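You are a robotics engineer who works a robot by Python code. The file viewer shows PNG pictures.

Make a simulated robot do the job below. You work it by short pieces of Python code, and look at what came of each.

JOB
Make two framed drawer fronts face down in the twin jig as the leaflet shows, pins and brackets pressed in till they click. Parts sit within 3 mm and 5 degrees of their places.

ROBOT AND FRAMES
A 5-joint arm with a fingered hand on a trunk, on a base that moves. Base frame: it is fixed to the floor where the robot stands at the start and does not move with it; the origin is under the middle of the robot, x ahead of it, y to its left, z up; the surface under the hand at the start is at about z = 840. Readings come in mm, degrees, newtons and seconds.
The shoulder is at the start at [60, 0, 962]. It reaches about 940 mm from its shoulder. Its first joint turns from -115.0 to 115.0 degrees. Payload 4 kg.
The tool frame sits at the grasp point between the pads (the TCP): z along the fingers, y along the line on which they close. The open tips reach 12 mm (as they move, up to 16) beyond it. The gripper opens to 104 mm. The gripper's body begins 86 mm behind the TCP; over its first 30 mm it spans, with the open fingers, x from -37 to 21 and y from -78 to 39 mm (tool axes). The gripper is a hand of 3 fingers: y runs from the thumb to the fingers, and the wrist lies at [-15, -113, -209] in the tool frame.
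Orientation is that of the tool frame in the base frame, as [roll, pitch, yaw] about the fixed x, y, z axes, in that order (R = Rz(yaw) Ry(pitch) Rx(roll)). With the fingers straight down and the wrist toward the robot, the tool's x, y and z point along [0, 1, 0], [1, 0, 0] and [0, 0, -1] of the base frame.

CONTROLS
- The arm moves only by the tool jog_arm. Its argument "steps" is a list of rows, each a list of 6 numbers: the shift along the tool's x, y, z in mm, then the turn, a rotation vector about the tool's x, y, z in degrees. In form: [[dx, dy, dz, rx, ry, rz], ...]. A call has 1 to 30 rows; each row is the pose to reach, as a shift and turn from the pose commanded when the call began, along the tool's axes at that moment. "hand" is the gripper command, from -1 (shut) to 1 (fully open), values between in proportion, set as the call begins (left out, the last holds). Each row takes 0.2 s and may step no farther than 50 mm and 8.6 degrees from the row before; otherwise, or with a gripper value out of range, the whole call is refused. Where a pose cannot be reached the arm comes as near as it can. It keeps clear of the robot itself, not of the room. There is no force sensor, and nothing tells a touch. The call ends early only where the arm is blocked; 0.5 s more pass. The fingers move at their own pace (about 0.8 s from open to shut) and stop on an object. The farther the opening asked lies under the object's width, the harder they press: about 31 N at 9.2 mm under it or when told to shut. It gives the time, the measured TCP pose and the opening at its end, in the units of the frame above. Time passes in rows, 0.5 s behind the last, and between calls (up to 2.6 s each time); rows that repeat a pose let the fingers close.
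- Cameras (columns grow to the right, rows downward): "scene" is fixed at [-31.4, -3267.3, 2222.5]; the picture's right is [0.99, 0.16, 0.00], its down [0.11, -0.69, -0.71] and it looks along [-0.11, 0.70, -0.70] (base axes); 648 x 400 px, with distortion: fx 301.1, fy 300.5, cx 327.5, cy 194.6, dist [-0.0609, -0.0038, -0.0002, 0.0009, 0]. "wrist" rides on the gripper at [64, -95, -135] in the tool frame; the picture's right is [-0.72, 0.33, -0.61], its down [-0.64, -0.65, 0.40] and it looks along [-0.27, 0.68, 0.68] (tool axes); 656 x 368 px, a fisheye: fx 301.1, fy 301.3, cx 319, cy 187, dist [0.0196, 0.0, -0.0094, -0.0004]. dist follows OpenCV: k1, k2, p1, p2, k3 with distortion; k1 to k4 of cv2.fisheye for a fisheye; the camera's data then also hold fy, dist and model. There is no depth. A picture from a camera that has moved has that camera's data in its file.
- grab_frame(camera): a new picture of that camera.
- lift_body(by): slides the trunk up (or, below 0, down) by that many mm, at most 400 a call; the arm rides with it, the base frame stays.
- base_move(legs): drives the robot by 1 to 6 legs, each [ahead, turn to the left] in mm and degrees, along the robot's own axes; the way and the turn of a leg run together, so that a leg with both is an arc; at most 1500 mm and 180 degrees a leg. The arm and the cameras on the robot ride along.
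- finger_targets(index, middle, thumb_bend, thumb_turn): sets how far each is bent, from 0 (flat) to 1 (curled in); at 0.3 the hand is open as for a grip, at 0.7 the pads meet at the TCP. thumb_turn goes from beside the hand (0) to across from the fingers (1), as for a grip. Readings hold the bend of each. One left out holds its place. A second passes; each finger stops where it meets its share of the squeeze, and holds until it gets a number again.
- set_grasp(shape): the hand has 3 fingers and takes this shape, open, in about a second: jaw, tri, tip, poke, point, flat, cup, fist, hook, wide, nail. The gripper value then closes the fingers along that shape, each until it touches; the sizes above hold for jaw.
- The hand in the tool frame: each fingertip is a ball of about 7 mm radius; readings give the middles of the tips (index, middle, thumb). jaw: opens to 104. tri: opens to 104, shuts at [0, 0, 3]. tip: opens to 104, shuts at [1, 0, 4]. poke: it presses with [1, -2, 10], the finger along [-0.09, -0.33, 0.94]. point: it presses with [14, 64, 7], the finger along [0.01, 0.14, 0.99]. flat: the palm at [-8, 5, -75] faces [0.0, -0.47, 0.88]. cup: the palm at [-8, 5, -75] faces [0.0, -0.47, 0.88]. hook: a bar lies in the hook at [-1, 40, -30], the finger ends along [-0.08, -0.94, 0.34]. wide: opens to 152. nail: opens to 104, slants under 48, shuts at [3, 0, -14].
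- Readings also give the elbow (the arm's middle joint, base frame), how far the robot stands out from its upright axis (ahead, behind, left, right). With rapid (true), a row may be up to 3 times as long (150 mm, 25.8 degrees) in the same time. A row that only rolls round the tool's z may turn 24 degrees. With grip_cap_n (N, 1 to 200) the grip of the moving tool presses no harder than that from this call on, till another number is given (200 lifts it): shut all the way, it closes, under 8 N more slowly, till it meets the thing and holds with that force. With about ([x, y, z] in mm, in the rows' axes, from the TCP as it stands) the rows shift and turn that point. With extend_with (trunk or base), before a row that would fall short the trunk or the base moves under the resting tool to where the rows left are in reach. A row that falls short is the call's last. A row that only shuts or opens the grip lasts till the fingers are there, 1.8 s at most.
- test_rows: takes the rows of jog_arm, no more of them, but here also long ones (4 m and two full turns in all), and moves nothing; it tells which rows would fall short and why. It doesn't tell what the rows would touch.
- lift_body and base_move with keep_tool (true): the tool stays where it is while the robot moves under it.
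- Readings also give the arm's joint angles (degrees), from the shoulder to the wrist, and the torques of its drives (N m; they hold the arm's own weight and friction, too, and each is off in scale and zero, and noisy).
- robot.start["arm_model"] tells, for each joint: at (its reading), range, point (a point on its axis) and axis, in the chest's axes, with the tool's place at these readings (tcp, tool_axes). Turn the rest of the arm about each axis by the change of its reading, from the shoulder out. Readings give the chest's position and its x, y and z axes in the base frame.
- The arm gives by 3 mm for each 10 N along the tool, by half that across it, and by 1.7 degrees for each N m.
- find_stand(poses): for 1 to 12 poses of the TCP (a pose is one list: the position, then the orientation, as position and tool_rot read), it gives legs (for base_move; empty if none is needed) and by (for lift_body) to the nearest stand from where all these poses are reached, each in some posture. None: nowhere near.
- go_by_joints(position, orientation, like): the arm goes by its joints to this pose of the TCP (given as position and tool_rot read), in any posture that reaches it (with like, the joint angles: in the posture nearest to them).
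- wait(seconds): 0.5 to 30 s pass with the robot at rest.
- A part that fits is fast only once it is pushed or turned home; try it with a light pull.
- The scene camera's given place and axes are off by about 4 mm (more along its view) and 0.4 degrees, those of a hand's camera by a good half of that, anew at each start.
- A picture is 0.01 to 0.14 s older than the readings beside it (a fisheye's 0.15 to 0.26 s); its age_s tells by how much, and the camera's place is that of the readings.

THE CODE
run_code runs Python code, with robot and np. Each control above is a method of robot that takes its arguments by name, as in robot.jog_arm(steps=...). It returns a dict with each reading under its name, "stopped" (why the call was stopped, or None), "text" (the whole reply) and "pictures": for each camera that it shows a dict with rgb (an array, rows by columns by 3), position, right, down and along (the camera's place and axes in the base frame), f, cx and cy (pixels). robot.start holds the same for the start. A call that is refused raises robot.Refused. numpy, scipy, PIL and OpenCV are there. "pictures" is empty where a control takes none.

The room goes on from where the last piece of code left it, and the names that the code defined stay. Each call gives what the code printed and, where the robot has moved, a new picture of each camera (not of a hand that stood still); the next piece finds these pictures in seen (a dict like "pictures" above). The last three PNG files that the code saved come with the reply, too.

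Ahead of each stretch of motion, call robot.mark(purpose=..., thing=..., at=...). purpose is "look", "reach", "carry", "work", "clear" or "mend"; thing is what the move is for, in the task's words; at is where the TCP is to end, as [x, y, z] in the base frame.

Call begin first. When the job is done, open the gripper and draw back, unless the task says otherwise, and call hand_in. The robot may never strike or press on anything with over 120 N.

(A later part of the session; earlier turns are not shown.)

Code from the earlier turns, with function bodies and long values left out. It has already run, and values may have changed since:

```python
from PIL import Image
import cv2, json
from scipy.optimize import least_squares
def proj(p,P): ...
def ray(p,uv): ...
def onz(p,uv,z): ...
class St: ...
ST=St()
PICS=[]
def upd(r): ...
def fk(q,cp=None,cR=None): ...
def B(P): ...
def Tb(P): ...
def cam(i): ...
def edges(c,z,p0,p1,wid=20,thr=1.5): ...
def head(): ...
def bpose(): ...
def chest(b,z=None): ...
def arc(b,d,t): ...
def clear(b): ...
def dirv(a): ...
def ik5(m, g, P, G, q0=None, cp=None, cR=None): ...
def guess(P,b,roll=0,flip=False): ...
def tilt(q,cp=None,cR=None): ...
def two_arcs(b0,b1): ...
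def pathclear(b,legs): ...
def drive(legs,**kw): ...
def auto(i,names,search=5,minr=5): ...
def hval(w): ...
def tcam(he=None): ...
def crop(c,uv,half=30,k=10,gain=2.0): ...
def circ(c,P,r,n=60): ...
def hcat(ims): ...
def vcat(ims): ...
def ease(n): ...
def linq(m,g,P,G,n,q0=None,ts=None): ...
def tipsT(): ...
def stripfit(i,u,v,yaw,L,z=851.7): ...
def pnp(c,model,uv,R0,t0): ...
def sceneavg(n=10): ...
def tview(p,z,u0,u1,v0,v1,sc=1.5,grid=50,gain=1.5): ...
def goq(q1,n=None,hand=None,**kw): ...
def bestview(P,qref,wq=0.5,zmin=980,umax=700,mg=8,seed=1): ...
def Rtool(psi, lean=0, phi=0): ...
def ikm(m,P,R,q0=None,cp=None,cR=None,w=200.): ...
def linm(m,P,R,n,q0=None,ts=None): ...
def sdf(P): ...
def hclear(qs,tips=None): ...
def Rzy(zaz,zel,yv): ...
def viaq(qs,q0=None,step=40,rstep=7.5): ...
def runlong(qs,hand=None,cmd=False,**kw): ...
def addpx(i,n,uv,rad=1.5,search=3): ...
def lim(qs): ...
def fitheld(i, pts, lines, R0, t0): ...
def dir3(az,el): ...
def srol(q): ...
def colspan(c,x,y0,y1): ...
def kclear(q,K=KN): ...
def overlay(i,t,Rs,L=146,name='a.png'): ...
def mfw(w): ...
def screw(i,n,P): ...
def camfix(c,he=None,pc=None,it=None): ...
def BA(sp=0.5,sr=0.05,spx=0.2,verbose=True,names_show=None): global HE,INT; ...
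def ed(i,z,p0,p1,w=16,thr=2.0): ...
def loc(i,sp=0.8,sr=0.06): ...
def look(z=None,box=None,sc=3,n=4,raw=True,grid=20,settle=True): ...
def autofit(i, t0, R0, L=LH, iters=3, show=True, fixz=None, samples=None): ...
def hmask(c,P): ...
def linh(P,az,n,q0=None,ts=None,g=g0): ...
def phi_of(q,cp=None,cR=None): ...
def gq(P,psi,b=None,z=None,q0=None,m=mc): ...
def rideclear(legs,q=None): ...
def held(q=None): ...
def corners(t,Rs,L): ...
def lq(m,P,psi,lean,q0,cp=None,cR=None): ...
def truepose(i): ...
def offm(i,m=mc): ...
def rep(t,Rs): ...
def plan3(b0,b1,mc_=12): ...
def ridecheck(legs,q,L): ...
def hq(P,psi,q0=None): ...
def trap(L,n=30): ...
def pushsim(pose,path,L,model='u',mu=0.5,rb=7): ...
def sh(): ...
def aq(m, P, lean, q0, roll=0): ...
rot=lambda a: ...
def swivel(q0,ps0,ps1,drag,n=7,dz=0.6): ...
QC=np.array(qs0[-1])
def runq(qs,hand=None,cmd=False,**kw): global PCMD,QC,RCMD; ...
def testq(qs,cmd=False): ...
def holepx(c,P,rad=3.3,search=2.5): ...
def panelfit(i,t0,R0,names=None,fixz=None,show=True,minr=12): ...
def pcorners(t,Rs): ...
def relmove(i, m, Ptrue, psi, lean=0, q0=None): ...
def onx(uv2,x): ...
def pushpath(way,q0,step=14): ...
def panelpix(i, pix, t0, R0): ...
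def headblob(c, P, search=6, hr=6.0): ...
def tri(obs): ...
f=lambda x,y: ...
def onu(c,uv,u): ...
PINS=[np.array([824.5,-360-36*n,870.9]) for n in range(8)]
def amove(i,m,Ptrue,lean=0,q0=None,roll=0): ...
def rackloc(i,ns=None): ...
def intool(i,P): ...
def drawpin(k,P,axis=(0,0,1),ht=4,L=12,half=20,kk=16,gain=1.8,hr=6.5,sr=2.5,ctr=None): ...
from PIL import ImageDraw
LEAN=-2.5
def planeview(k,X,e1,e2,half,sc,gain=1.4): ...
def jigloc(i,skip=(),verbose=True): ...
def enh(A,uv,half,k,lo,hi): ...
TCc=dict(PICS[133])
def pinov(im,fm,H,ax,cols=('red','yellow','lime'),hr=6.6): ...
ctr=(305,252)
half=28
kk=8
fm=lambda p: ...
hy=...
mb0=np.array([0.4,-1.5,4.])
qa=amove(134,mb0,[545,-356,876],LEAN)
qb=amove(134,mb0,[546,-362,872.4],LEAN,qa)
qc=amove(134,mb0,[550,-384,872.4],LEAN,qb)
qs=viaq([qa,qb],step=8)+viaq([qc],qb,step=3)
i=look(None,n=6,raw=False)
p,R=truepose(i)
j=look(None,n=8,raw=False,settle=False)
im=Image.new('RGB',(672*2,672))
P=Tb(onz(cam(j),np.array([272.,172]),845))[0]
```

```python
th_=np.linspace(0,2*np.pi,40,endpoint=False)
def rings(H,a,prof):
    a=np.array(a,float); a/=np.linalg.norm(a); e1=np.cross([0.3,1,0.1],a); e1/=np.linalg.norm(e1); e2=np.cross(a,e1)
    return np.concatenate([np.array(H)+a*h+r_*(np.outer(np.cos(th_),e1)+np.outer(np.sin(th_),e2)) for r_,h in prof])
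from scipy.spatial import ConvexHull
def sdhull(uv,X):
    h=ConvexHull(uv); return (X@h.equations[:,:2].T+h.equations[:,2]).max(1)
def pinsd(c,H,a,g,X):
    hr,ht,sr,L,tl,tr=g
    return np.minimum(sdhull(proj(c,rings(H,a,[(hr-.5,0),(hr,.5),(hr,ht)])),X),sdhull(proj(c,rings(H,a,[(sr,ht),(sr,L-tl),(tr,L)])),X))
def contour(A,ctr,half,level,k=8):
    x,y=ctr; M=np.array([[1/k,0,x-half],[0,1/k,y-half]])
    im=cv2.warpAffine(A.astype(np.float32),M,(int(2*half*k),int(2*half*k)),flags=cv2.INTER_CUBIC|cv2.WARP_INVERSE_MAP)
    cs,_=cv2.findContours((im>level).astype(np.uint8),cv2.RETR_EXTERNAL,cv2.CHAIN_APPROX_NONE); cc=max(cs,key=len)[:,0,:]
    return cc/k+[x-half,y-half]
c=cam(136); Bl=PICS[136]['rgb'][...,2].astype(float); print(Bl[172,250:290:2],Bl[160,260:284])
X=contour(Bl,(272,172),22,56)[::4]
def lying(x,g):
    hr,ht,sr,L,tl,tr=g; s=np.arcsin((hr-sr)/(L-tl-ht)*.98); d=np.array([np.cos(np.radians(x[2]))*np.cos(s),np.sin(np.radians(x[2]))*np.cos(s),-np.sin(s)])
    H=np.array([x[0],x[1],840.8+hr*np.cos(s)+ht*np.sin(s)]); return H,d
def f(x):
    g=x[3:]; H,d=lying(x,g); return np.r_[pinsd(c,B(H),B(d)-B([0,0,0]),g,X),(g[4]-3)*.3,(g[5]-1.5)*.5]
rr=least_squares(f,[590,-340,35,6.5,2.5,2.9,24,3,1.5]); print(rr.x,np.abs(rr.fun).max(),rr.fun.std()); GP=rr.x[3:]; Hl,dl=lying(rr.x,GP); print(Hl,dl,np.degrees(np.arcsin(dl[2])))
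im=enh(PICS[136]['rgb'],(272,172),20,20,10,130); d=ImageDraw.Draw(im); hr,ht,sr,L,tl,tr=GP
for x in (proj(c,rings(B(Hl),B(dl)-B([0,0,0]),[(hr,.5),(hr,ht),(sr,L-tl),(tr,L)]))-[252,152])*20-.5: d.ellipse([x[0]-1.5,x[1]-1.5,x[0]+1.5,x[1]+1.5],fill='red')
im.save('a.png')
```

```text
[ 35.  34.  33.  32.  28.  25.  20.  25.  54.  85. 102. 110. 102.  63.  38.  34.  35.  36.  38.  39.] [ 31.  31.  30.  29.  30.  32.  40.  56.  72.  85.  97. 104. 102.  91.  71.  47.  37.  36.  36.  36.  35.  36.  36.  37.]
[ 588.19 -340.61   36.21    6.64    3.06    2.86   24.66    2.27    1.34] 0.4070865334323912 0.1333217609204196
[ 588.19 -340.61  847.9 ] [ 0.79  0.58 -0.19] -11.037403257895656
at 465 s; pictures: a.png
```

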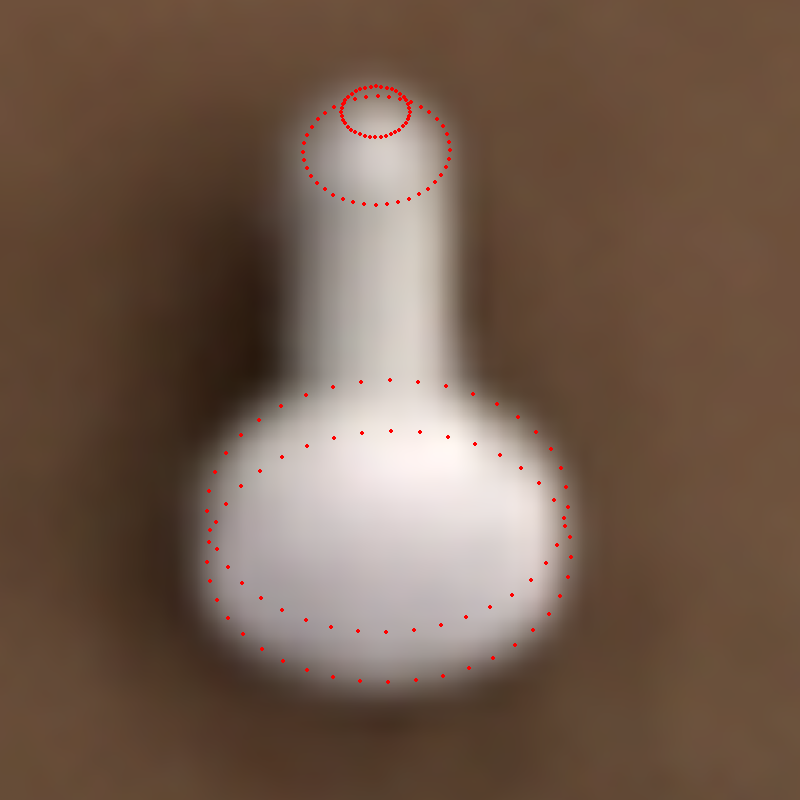

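```python
robot.mark(purpose='reach',thing='pin',at=[float(x) for x in B(PINS[6]+[0,0,12])])
mpin=np.array([-2.6,0.2,3.6]); LEAN=-3
qa=aq(mpin,[565,-395,900],LEAN,ST.q)
r=runq(viaq([qa],step=18),grip_cap_n=200)
r=upd(robot.set_grasp(shape='jaw'))
qb=aq(mpin,[760,-540,905],LEAN,qa); qc=aq(mpin,PINS[6]+[1,1,10],LEAN,qb)
r=runq(viaq([qb,qc],step=35),hand=hval(26))
i=look(None,raw=False); rackloc(i,[1,2,3,4,5])
print(ST.tips); p,R=truepose(i); print(Tb(p+ST.tips@R.T),Tb(p+R@mpin)); print(headblob(cam(i),PINS[6],4,6.5))
```

```text
t 466.5 stop None T [ 564.1  -394.47  903.4 ] rpy [176.9, 0.0, 145.3] w 0.0 q [ 78.5  22.1 130.  -12.3  -0.1] tau [ -0.18 -11.48  -5.21  -0.81   0.03] base [ 457.2 -342.   133.6] cz 1101.4
   off target [ 0.28 -0.71 -0.39] [ 0.08  0.06  0.1  -0.36 -0.1 ]
t 470.6 stop None T [ 826.2  -573.06  883.5 ] rpy [177.2, -0.1, 127.2] w 27.8 q [96.3 56.3 68.6 15.3  0.2] tau [ -0.42 -20.65  -7.61  -0.81   0.02] base [ 457.2 -342.   133.6] cz 1101.4
   off target [ 0.65  0.01 -1.64] [ 0.    0.33 -0.43  0.31  0.2 ]
pic 137
loc [ 0.28  0.39  0.57  0.04  0.03 -0.11] res 0.08 5
loc [ 0.28  0.4   0.56  0.04  0.03 -0.11] res 0.08 5
[[  6.5  19.8   4.1]
 [-10.8  19.7   3.4]
 [  0.5 -20.4   3. ]]
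[[ 845.21 -568.48  881.59]
 [ 842.99 -585.64  882.21]
 [ 804.57 -569.58  880.73]] [ 824.65 -575.14  881.11]
(array([300.17, 253.91]), array([ 825.06, -576.18]), 67.64513397216797)
at 471 s; pictures: scene, wrist
```

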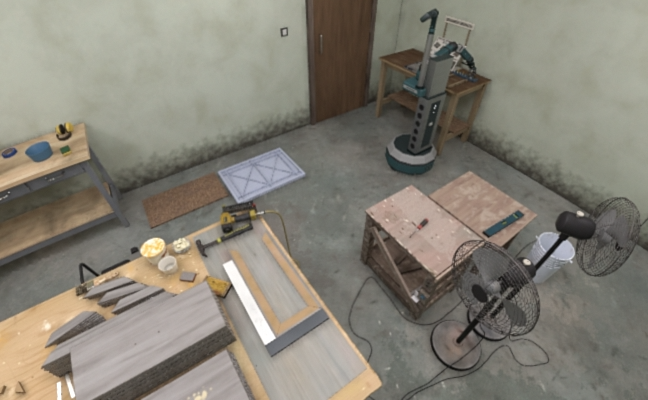

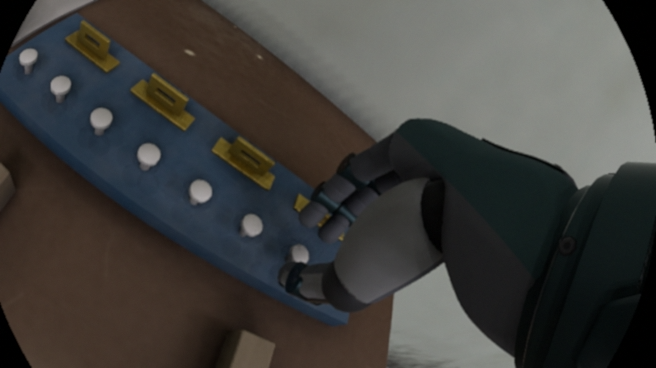

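```python
a,fm=crop(PICS[137],(335,235),60,8,2.2); d=ImageDraw.Draw(a)
def circ(d,fm,P,r_,col):
    o=TCc['position']; v=np.array(P)-o; v/=np.linalg.norm(v); e1=np.cross(v,[1,0,0]); e1/=np.linalg.norm(e1); e2=np.cross(v,e1)
    for x in fm(proj(TCc,np.array(P)+r_*(np.outer(np.cos(th_),e1)+np.outer(np.sin(th_),e2)))): d.ellipse([x[0]-1.2,x[1]-1.2,x[0]+1.2,x[1]+1.2],fill=col)
for P in ST.tips: circ(d,fm,P,6.75,'red')
def onxt(uv,x):
    dd=ray(TCc,np.array(uv,float))[0]; o=TCc['position']; return o+dd*(x-o[0])/dd[0]
for uv,x in(((327,204),7),((351,180),7),((343,219),-10.8),((295,279),0.5),((340,283),0.5)):
    P=onxt(uv,x); print(P); circ(d,fm,P,8.5,'lime')
a.save('a.png')
```

```text
[  7.    22.58 -13.22]
[  7.   34.1 -29.9]
[-10.8   28.14  -6.74]
[  0.5  -24.29  -1.82]
[  0.5  -35.33 -43.1 ]
at 471 s; pictures: a.png
```

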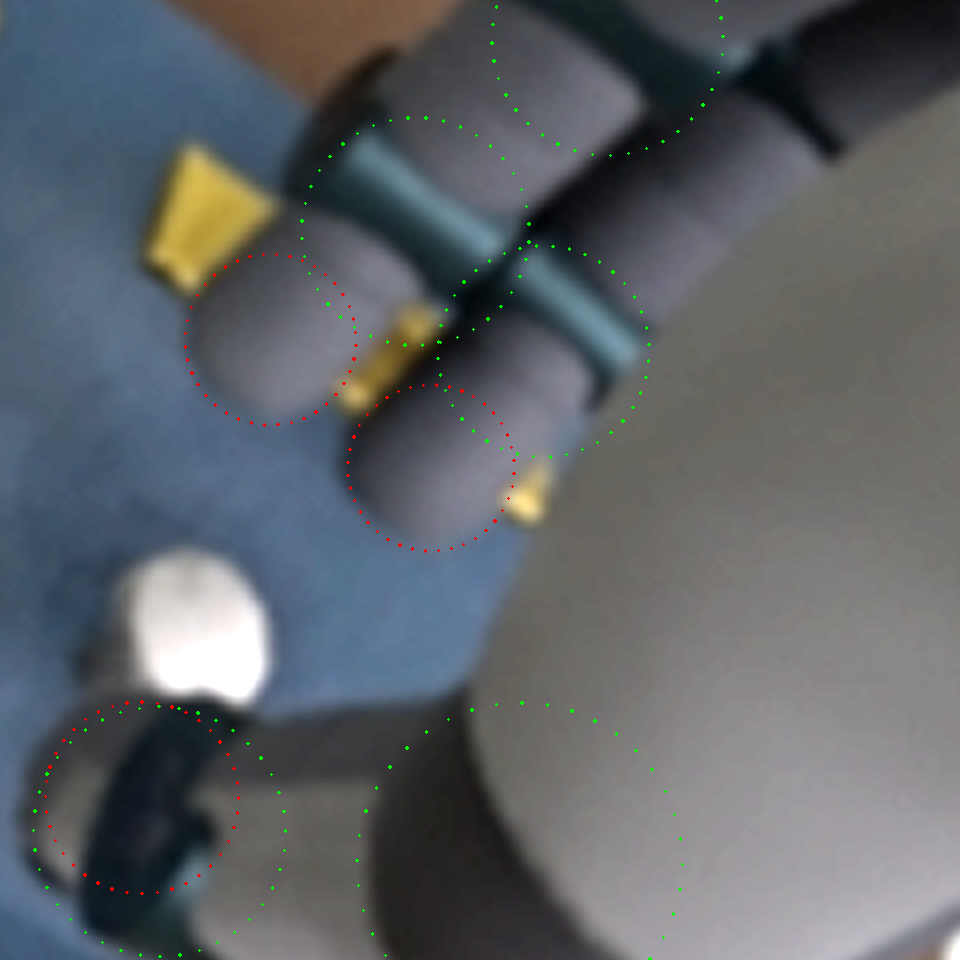

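```python
G=np.array([824.7,-576.1,865.0])
robot.mark(purpose='reach',thing='pin',at=[float(x) for x in B(G)])
q1=amove(137,mpin,G,LEAN)
r=runq(viaq([q1],step=5),hand=hval(20))
i=look(None,raw=False); rackloc(i,[1,2,3,4,5])
print(ST.tips); p,R=truepose(i); print(Tb(p+ST.tips@R.T),Tb(p+R@mpin)); print(headblob(cam(i),PINS[6],4,6.5))
crop(PICS[i],(305,248),35,12,2.2)[0].save('a.png')
```

```text
t 472.5 stop None T [ 825.79 -574.06  869.9 ] rpy [176.8, 0.0, 127.3] w 19.6 q [96.4 57.5 69.  13.3  0. ] tau [ -0.79 -18.18  -6.5   -0.53   0.08] base [ 457.2 -342.   133.6] cz 1101.4
   off target [-0.91 -1.7   2.21] [ 0.14 -0.35  0.41 -0.25  0.  ]
pic 138
loc [-0.73 -2.27  0.6   0.03  0.06 -0.1 ] res 0.12 5
loc [-0.73 -2.27  0.59  0.03  0.05 -0.1 ] res 0.12 5
[[  5.9  16.2   3. ]
 [-11.2  16.7   3.7]
 [  0.5 -18.1   2.9]]
[[ 841.02 -570.62  868.38]
 [ 839.53 -587.66  867.65]
 [ 806.37 -571.91  866.57]] [ 824.19 -577.16  866.87]
(array([311.43, 245.69]), array([ 824.47, -576.11]), 65.99615478515625)
at 473 s; pictures: scene, wrist, a.png
```

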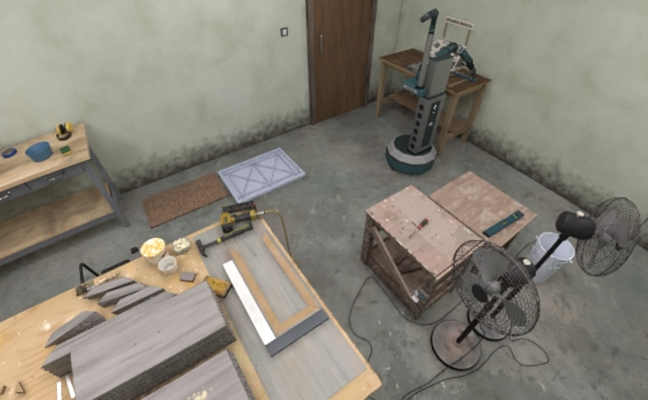

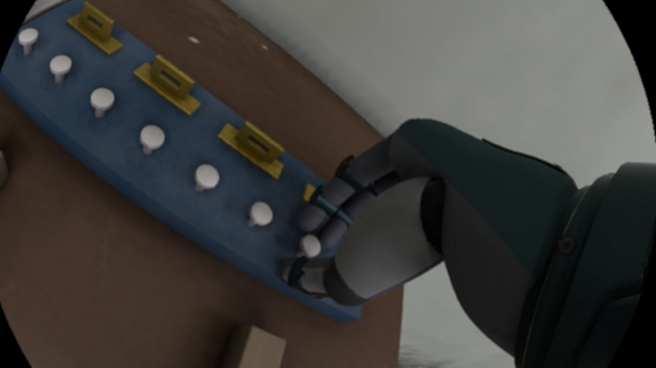

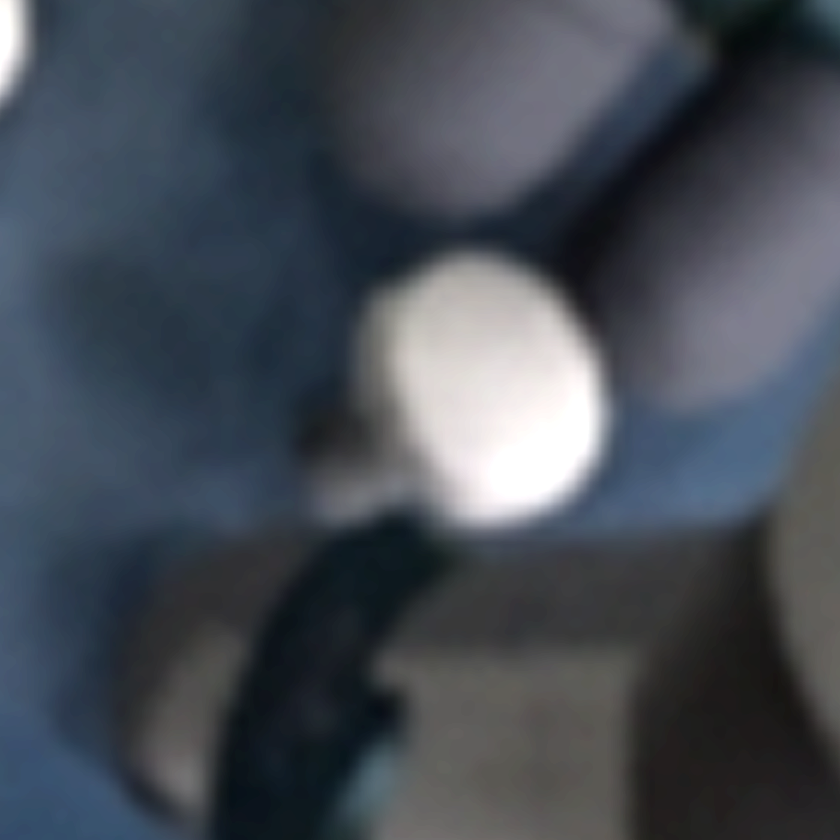

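```python
LEAN=1.0
q1=amove(138,mpin,[824.6,-576.1,865.6],LEAN)
r=runq(viaq([q1],step=5,rstep=2))
i=look(None,raw=False); rackloc(i,[1,2,3,4,5])
print(ST.tips); p,R=truepose(i); print(Tb(p+ST.tips@R.T),Tb(p+R@mpin)); print(headblob(cam(i),PINS[6],4,6.5))
```

```text
t 474.1 stop None T [ 825.27 -572.3   867.8 ] rpy [-179.3, 0.1, 127.8] w 20.7 q [96.2 59.5 63.8 20.6 -0.4] tau [ -0.75 -18.53  -5.66  -0.42   0.04] base [ 457.2 -342.   133.6] cz 1101.4
   off target [-1.09  0.16 -0.39] [-0.01 -0.2   0.48 -0.38 -0.4 ]
pic 139
loc [-1.71 -1.11 -0.15  0.04  0.08 -0.09] res 0.07 5
loc [-1.71 -1.11 -0.15  0.04  0.08 -0.09] res 0.07 5
[[  6.1  16.5   3.4]
 [-11.2  16.7   3.7]
 [  0.5 -17.1   2.9]]
[[ 842.29 -569.06  865.56]
 [ 840.56 -586.27  865.3 ]
 [ 808.29 -570.88  866.5 ]] [ 825.12 -575.89  865.59]
(array([314.33, 247.83]), array([ 824.69, -576.42]), 67.84953308105469)
at 475 s; pictures: scene, wrist
```

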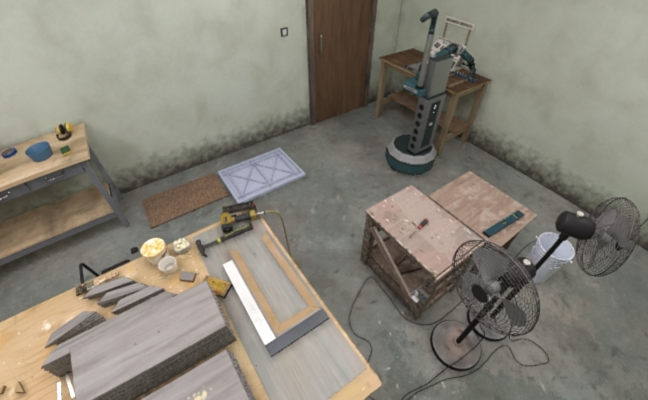

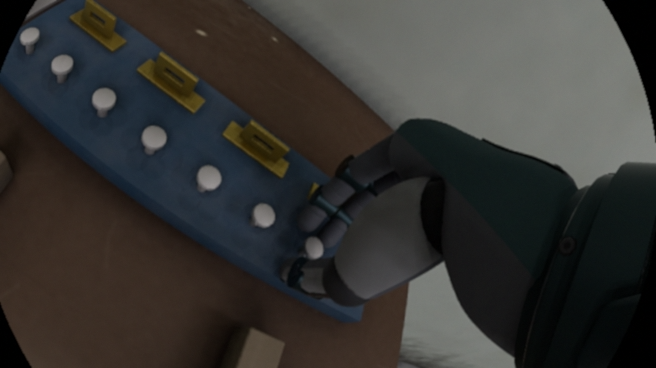

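```python
r=runq([QC]*3,hand=-1,cmd=True,grip_cap_n=12)
i=look(None,raw=False); rackloc(i,[1,2,3,4,5])
print(ST.tips,ST.w); p,R=truepose(i); print(Tb(p+ST.tips@R.T),Tb(p+R@mpin))
ctr=(305,248); half=28;kk=14
fm=lambda p:((np.array(p)-[ctr[0]-half,ctr[1]-half])*kk-.5)
H=intool(i,PINS[6]); print(H)
pinov(enh(PICS[i]['rgb'],ctr,half,kk,5,110),fm,H,[0,0,1]).save('a.png')
```

```text
t 476.1 stop None T [ 826.3 -570.8  865. ] rpy [-179.1, 0.1, 127.9] w 2.9 q [96.2 59.5 63.8 20.5 -0.4] tau [ -0.69 -20.97  -7.23  -0.83   0.08] base [ 457.2 -342.   133.6] cz 1101.4
   off target [-0.37 -0.21 -0.42] [-0.01 -0.2   0.48 -0.48 -0.4 ]
pic 140
loc [-2.47 -0.85  0.06  0.03  0.07 -0.17] res 0.13 5
loc [-2.47 -0.86  0.06  0.03  0.07 -0.16] res 0.13 5
[[  5.7   0.7   2.8]
 [-11.5   6.1   3.6]
 [  1.1  -4.6   0.8]] 0.6
[[ 825.59 -567.35  865.91]
 [ 829.   -585.05  865.07]
 [ 819.84 -571.32  868.  ]] [ 824.15 -575.54  865.14]
[-3.03  0.52 -2.17]
at 477 s; pictures: scene, wrist, a.png
```

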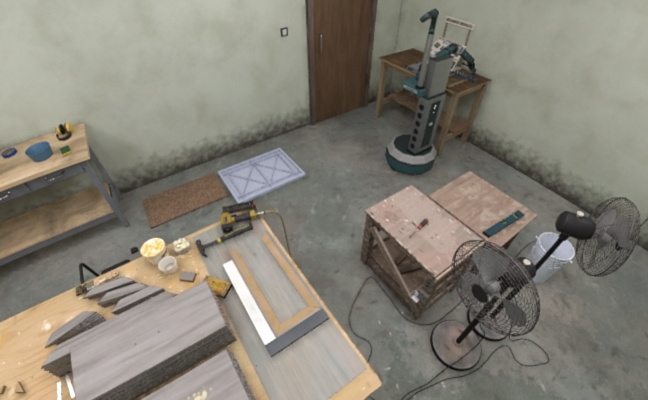

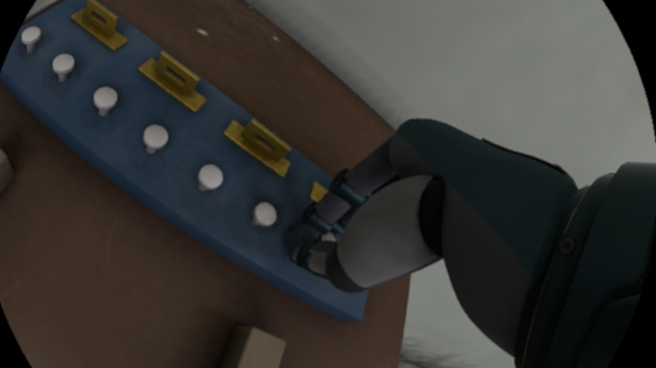

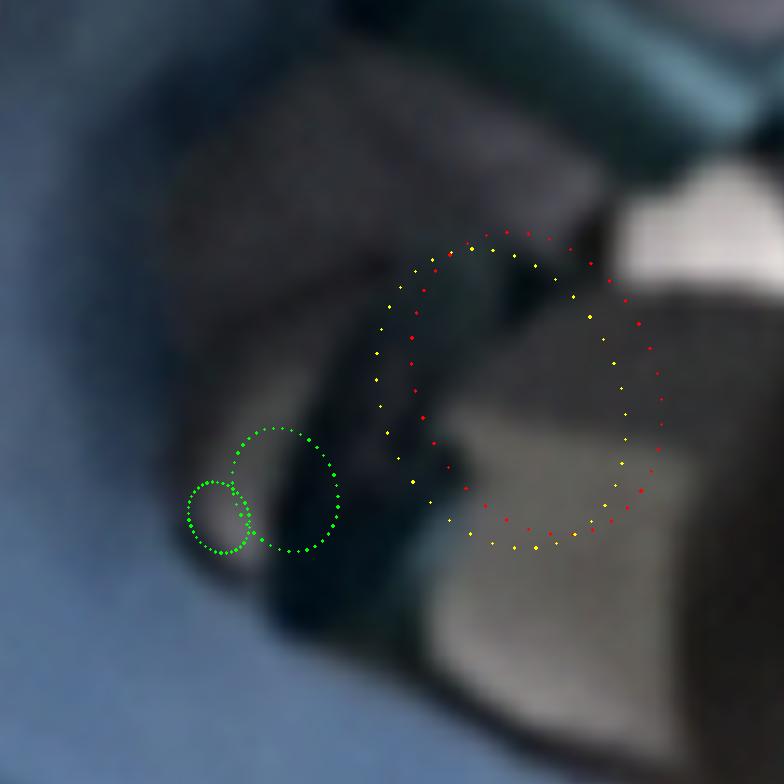

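```python
j=look(None,n=8,raw=False,settle=False)
ctr=(318,242); half=28;kk=8
fm=lambda p:((np.array(p)-[ctr[0]-half,ctr[1]-half])*kk-.5)
hy=[([-3,2,-8],[0,0,1]),([-3,2,-10],[0,0,1]),([-3,2,-12],[0,0,1]),([-6,2,-8],[0.2,0,1]),([-6,4,-6],[.2,-.2,1]),([-4,0,-12],[0.1,.1,1])]
im=Image.new('RGB',(448*3,448*2))
for k,(H,ax) in enumerate(hy): im.paste(pinov(enh(PICS[j]['rgb'],ctr,half,kk,5,110),fm,H,ax),(448*(k%3),448*(k//3)))
im.save('a.png'); enh(PICS[j]['rgb'],ctr,45,10,5,90).save('b.png')
```

```text
pic 141
at 477 s; pictures: a.png, b.png
```

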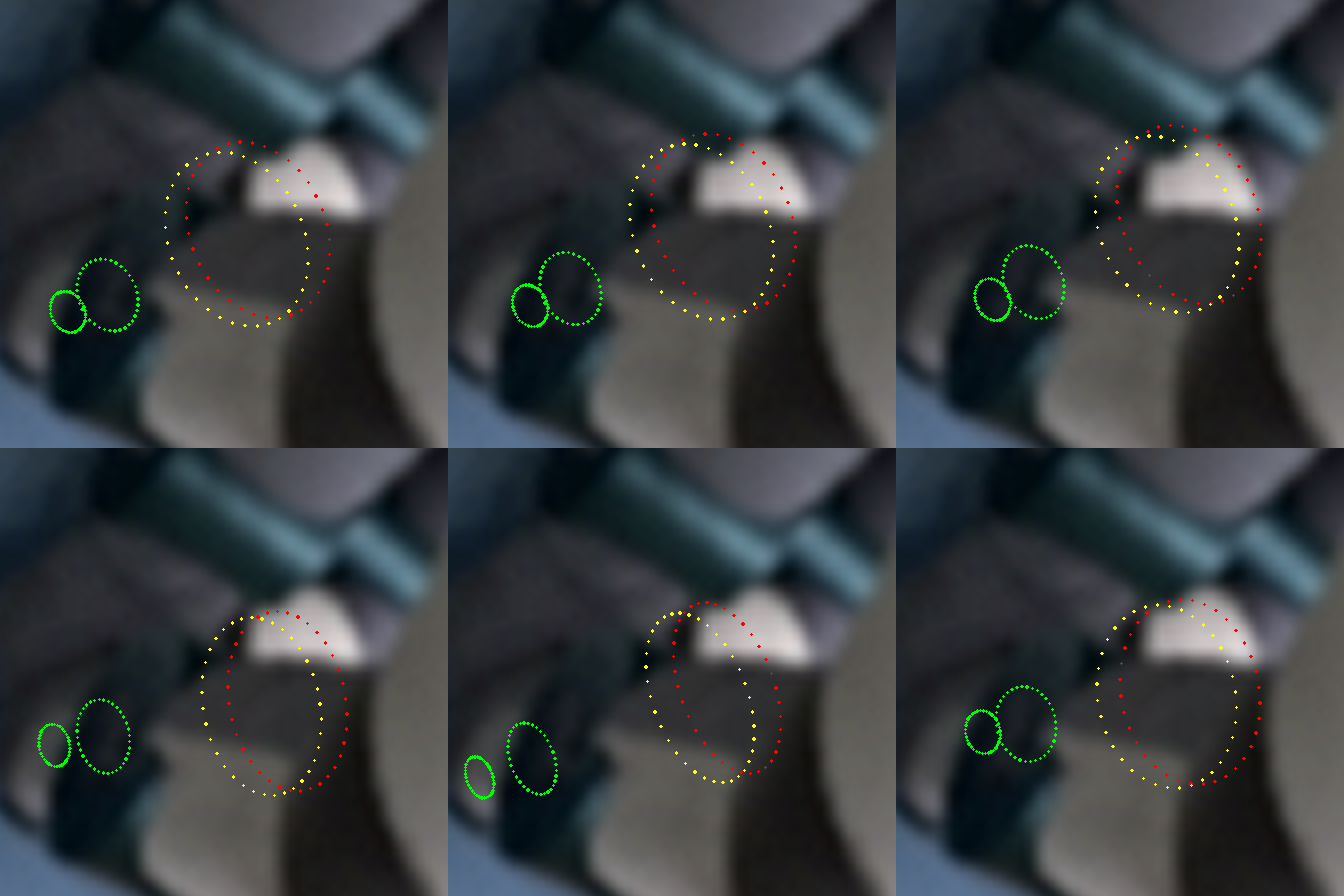

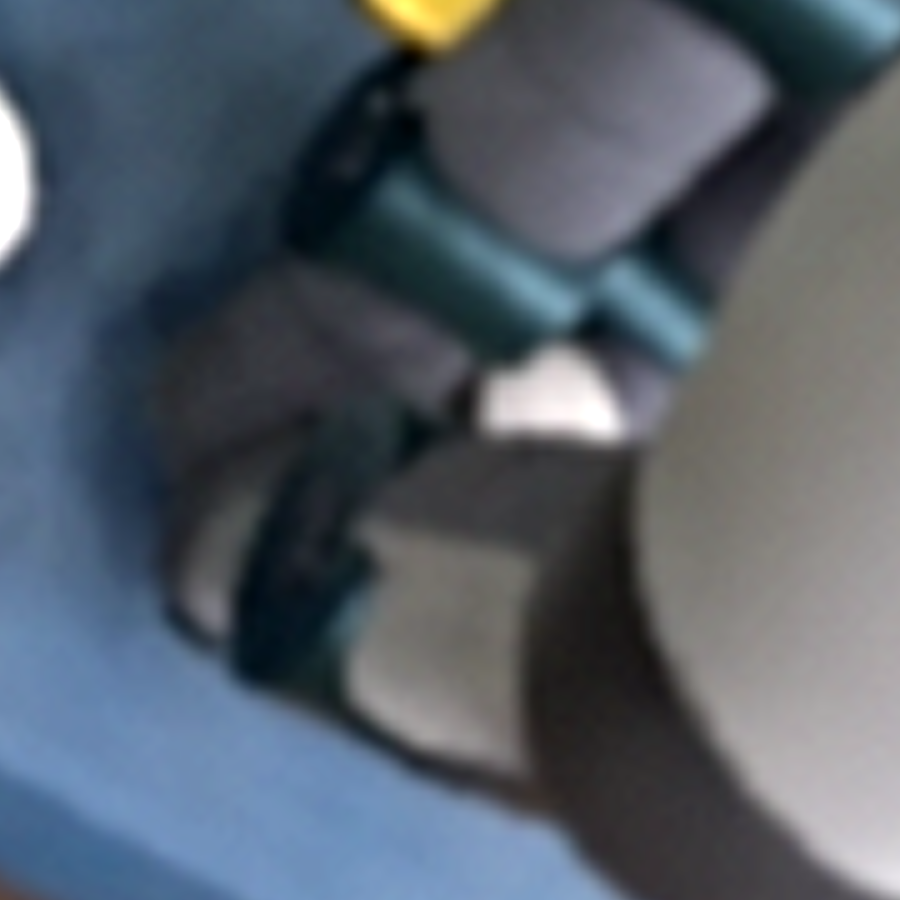

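```python
robot.mark(purpose='mend',thing='pin',at=[float(x) for x in B([824.6,-576,869])])
p,R=fk(QC); Pc=Tb(p+R@mpin); q1=aq(mpin,Pc+[0,0,0.7],LEAN,QC)
r=runq([q1]*2,hand=hval(6),cmd=True)
i=look(None,raw=False); rackloc(i,[1,2,3,4,5])
print(ST.tips,ST.w); p,R=truepose(i); print(Tb(p+ST.tips@R.T),Tb(p+R@mpin))
H=intool(i,PINS[6]); print(H)
ctr=(312,246); half=28;kk=8
fm=lambda p:((np.array(p)-[ctr[0]-half,ctr[1]-half])*kk-.5)
im=Image.new('RGB',(448*3,448))
for k,dz in enumerate((0,2.5,5)): im.paste(pinov(enh(PICS[i]['rgb'],ctr,half,kk,5,110),fm,H-[0,0,dz],[0,0,1]),(448*k,0))
im.save('a.png')
```

```text
t 477.9 stop None T [ 826.67 -571.71  868.  ] rpy [-179.2, 0.1, 127.8] w 7.1 q [96.2 59.5 63.6 20.7 -0.3] tau [ -0.84 -19.16  -5.79  -0.38   0.06] base [ 457.2 -342.   133.6] cz 1101.4
   off target [-0.1  -0.21  0.31] [-0.01 -0.12  0.26 -0.33 -0.3 ]
pic 142
loc [-1.18  0.34 -0.03  0.08  0.09 -0.13] res 0.08 5
loc [-1.18  0.34 -0.02  0.08  0.09 -0.13] res 0.08 5
[[  5.9  10.1   3.8]
 [-11.2  10.9   3.9]
 [ -0.1 -11.9   3.2]] 5.7
[[ 835.65 -567.82  865.65]
 [ 834.51 -584.9   865.57]
 [ 813.12 -571.29  866.56]] [ 824.86 -575.15  866.  ]
[-3.5  -0.12 -1.29]
at 480 s; pictures: scene, wrist, a.png
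```

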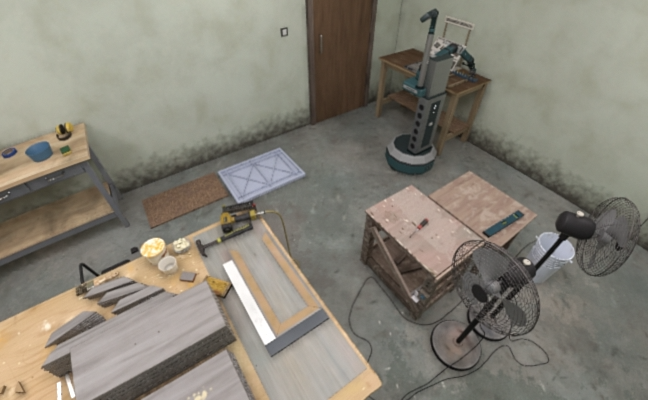

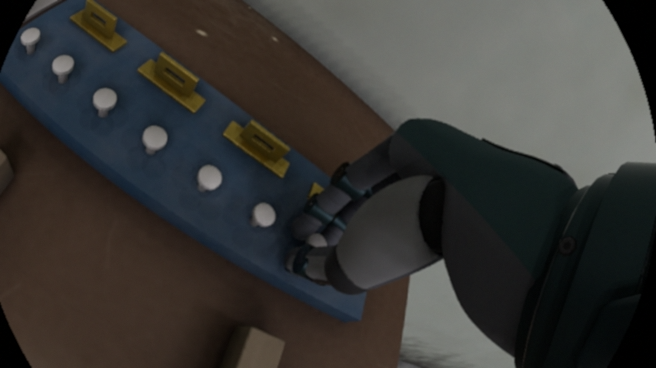

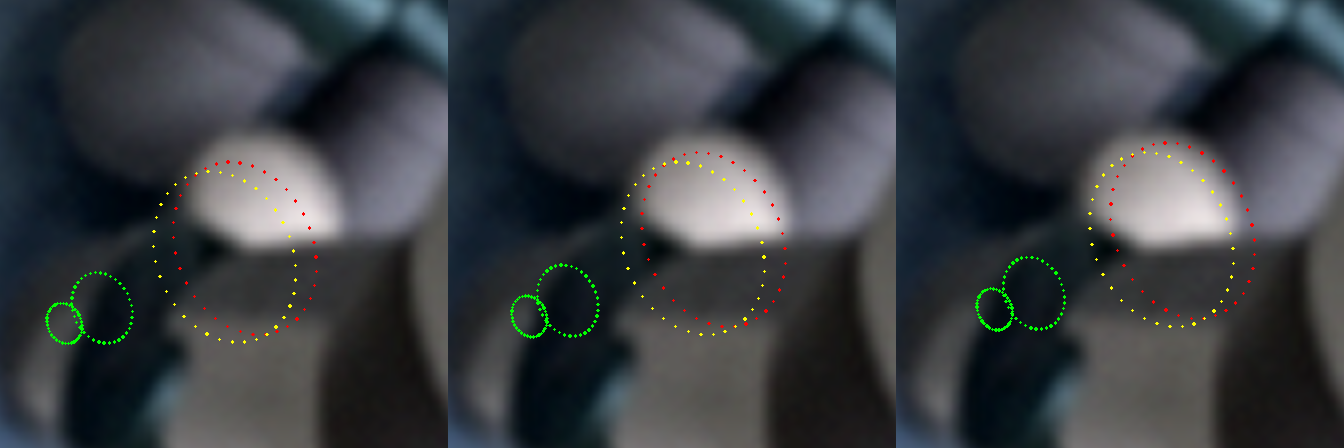

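```python
mpin=np.array([-2.7,-0.4,3.6])
q1=amove(142,mpin,[824.55,-576.1,869.5],LEAN)
r=runq([ST.q]+viaq([q1],step=3),hand=hval(18))
i=look(None,raw=False); rackloc(i,[1,2,3,4,5])
print(ST.tips,ST.w); p,R=truepose(i); print(Tb(p+ST.tips@R.T),Tb(p+R@mpin)); print(headblob(cam(i),PINS[6],4,6.5))
H=intool(i,PINS[6]); print(H)
ctr=(305,248); half=28;kk=14
fm=lambda p:((np.array(p)-[ctr[0]-half,ctr[1]-half])*kk-.5)
pinov(enh(PICS[i]['rgb'],ctr,half,kk,5,130),fm,H,[0,0,1]).save('a.png')
```

```text
t 481.7 stop None T [ 826.76 -572.63  871.5 ] rpy [-178.8, 0.0, 127.3] w 17.6 q [96.3 59.6 62.9 21.8  0.2] tau [ -0.66 -21.29  -7.93  -0.75   0.04] base [ 457.2 -342.   133.6] cz 1101.4
   off target [-0.44  0.04 -1.97] [ 0.02  0.21 -0.2   0.29  0.2 ]
pic 143
loc [-0.07 -1.09  0.77  0.08  0.08 -0.11] res 0.11 5
loc [-0.07 -1.08  0.77  0.08  0.08 -0.11] res 0.11 5
[[  6.5  16.    3.6]
 [-10.8  16.1   4.3]
 [ -1.  -16.9   3.6]] 17.5
[[ 842.02 -569.01  868.22]
 [ 840.01 -586.2   867.48]
 [ 808.46 -572.47  868.93]] [ 824.63 -576.16  868.56]
(array([311.62, 248.16]), array([ 825.44, -576.67]), 68.86432647705078)
[-2.55 -0.6   1.26]
at 482 s; pictures: scene, wrist, a.png
```

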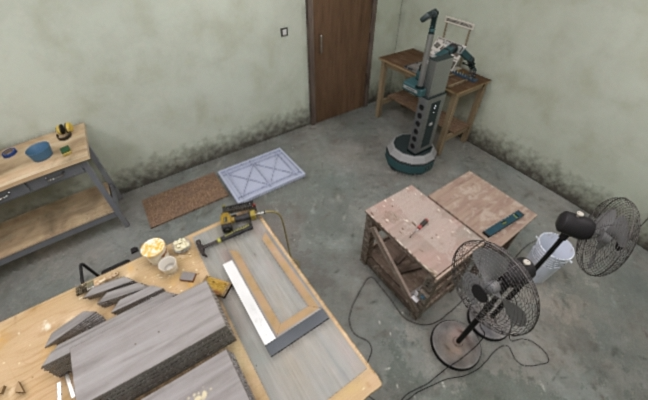

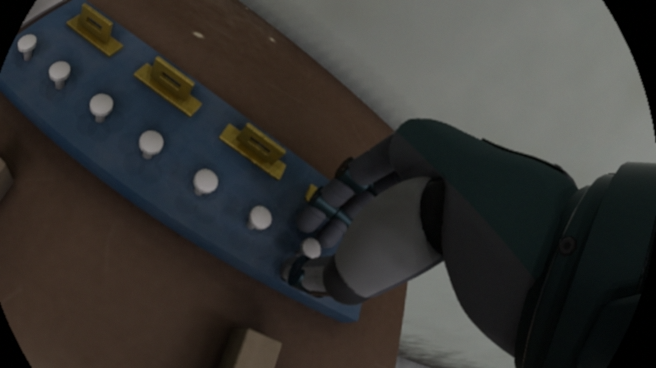

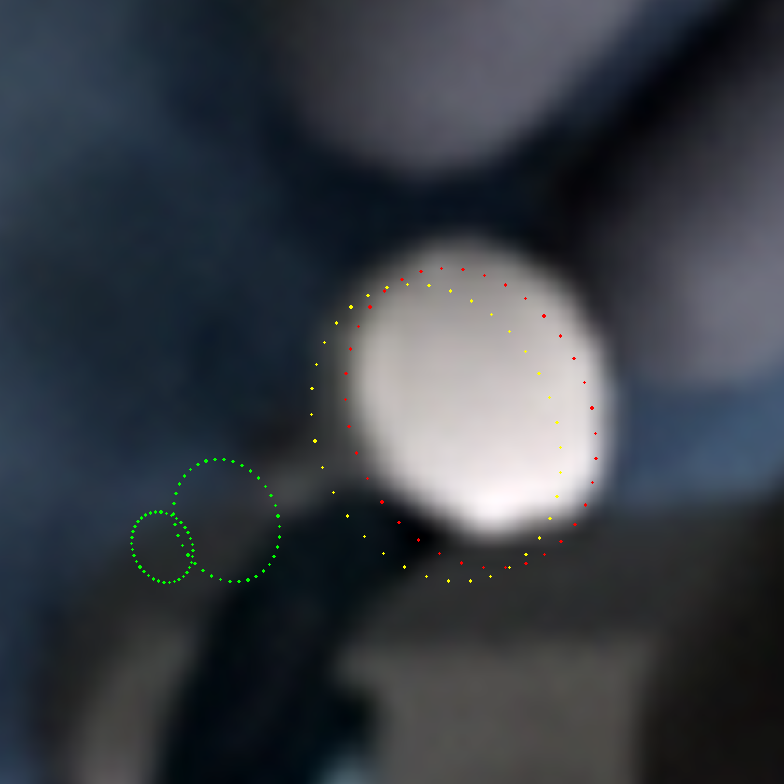

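```python
p,R=fk(QC); Pc=Tb(p+R@mpin); q1=aq(mpin,Pc+[0.2,0,1.3],LEAN-0.4,QC)
r=runq([q1],cmd=True)
i=look(None,raw=False,settle=False); rackloc(i,[1,2,3,4,5])
print(ST.tips,ST.w); p,R=truepose(i); print(Tb(p+ST.tips@R.T),Tb(p+R@mpin)); print(headblob(cam(i),PINS[6],4,6.5))
```

```text
t 482.9 stop None T [ 826.48 -572.77  871.8 ] rpy [-179.2, 0.0, 127.4] w 17.5 q [96.3 59.1 63.6 21.1  0. ] tau [ -0.34 -20.93  -7.41  -0.9    0.02] base [ 457.2 -342.   133.6] cz 1101.4
   off target [-0.77 -0.15 -0.56] [ 0.02  0.02 -0.01  0.21  0.  ]
pic 144
loc [-1.97  0.66 -0.76  0.11  0.14 -0.31] res 0.1 5
loc [-1.98  0.66 -0.76  0.11  0.14 -0.31] res 0.11 5
[[  6.5  16.    3.6]
 [-10.8  16.1   4.3]
 [ -1.  -16.9   3.6]] 17.5
[[ 842.25 -569.    869.09]
 [ 840.26 -586.19  868.32]
 [ 808.69 -572.49  869.52]] [ 824.86 -576.16  869.28]
(array([310.9 , 248.25]), array([ 825.78, -576.63]), 68.30636596679688)
at 483 s; pictures: scene, wrist
```

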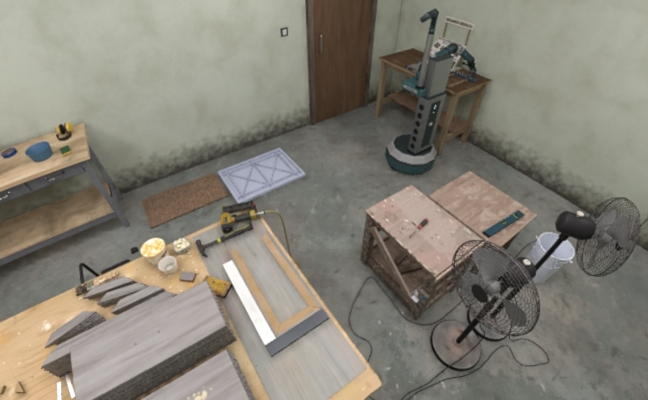

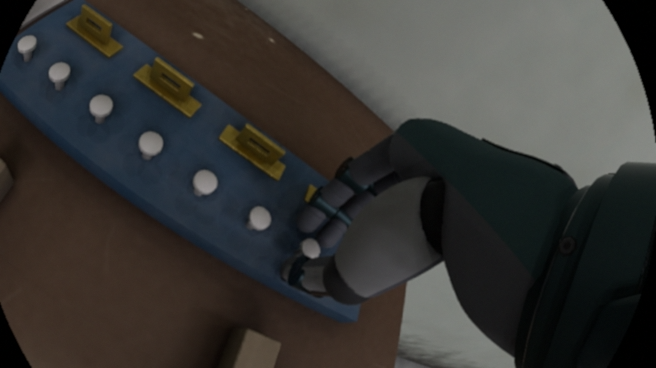

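```python
p,R=fk(QC); Pc=Tb(p+R@mpin); q1=aq(mpin,Pc+[0,0,0.3],LEAN-0.4,QC)
r=runq([q1]*3,cmd=True,hand=-1,grip_cap_n=5)
i=look(None,raw=False); rackloc(i,[1,2,3,4,5])
print(ST.tips,ST.w); p,R=truepose(i); print(Tb(p+ST.tips@R.T),Tb(p+R@mpin))
H=intool(i,PINS[6]); print(H)
im=Image.new('RGB',(672*2,672)); kk=12
fm=lambda p:((np.array(p)-[ctr[0]-half,ctr[1]-half])*kk-.5)
im.paste(pinov(enh(PICS[i]['rgb'],ctr,half,kk,5,110),fm,H,[0,0,1]),(0,0)); im.paste(pinov(enh(PICS[127]['rgb'],ctr,half,kk,5,110),fm,H,[0,0,1]),(672,0)); im.save('a.png')
```

```text
t 484.2 stop None T [ 826.55 -572.84  871.6 ] rpy [-179.2, 0.0, 127.4] w 4.4 q [96.3 59.2 63.5 21.1  0. ] tau [ -0.37 -20.97  -7.71  -0.81   0.05] base [ 457.2 -342.   133.6] cz 1101.4
   off target [-0.52 -0.17 -1.4 ] [ 0.02  0.15 -0.12  0.18  0.  ]
pic 145
loc [-1.67 -0.17 -0.07  0.06  0.09 -0.19] res 0.11 5
loc [-1.67 -0.17 -0.07  0.06  0.09 -0.19] res 0.11 5
[[  5.5   7.1   3.3]
 [-11.4   9.9   4.8]
 [  0.  -10.8   2.5]] 4.3
[[ 833.14 -569.85  870.02]
 [ 833.89 -586.96  868.43]
 [ 814.73 -573.19  871.06]] [ 824.71 -577.1   869.8 ]
[-1.63 -0.76  2.51]
at 485 s; pictures: scene, wrist, a.png
```

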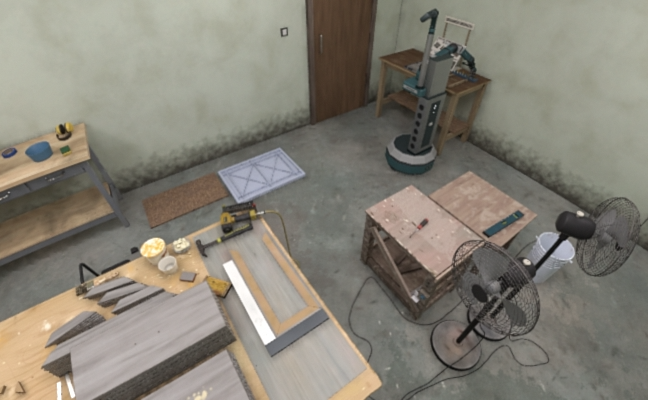

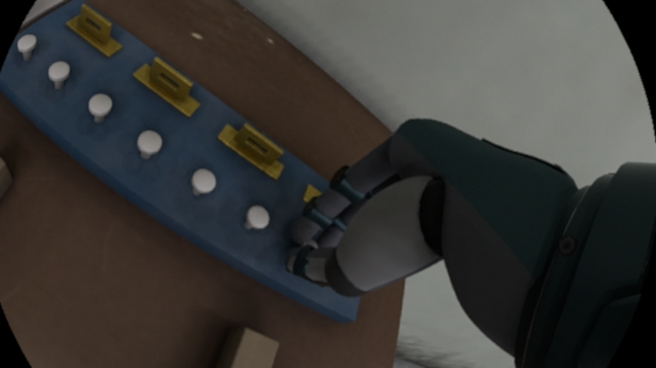

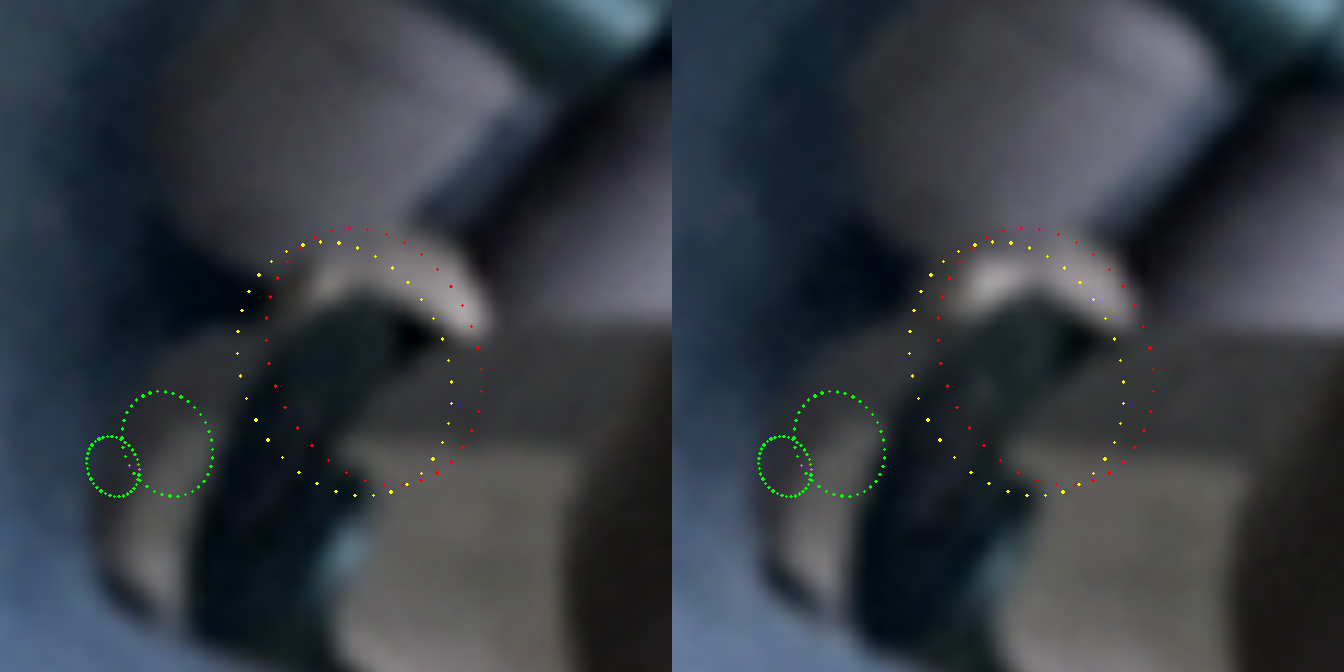

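```python
p,R=fk(QC); Pc=Tb(p+R@mpin)
qs=[aq(mpin,Pc+[0,0.5,-z],LEAN,QC) for z in (1,2.2,3.4,4.4,4.4,4.4,4.4)]
r=runq(qs,cmd=True,hand=-1,grip_cap_n=2.5)
def pinview(i,Hs,ctr=(315,244),half=28,kk=8,hi=110):
    fm=lambda p:((np.array(p)-[ctr[0]-half,ctr[1]-half])*kk-.5); S=int(2*half*kk)
    im=Image.new('RGB',(S*len(Hs),S))
    for k,H in enumerate(Hs): im.paste(pinov(enh(PICS[i]['rgb'],ctr,half,kk,5,hi),fm,H,[0,0,1],hr=6.9),(S*k,0))
    return im
i=look(None,raw=False); rackloc(i,[1,2,3,4,5])
print(ST.tips,ST.w); p,R=truepose(i); print(Tb(p+ST.tips@R.T),Tb(p+R@mpin))
H=intool(i,PINS[6]); print(H)
pinview(i,[H-[0,0,z] for z in (0,4,8)]).save('a.png')
```

```text
t 486.2 stop None T [ 827.47 -573.04  870.6 ] rpy [-178.8, -0.1, 127.4] w 4.7 q [96.3 59.7 62.8 21.7  0.1] tau [ -0.3  -18.51  -5.79  -0.47   0.01] base [ 457.2 -342.   133.6] cz 1101.4
   off target [-0.49 -0.58  0.92] [ 0.06  0.02 -0.22  0.42  0.1 ]
pic 146
loc [-0.68 -0.02  1.16  0.1   0.09 -0.18] res 0.1 5
loc [-0.68 -0.01  1.14  0.1   0.09 -0.19] res 0.1 5
[[  5.5   7.1   3.3]
 [-11.2   9.2   4.5]
 [  0.  -10.8   2.5]] 4.7
[[ 833.28 -569.2   867.96]
 [ 833.32 -586.02  866.66]
 [ 814.86 -572.5   869.11]] [ 824.84 -576.43  867.79]
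[-2.3  -0.85  0.5 ]
at 487 s; pictures: scene, wrist, a.png
```

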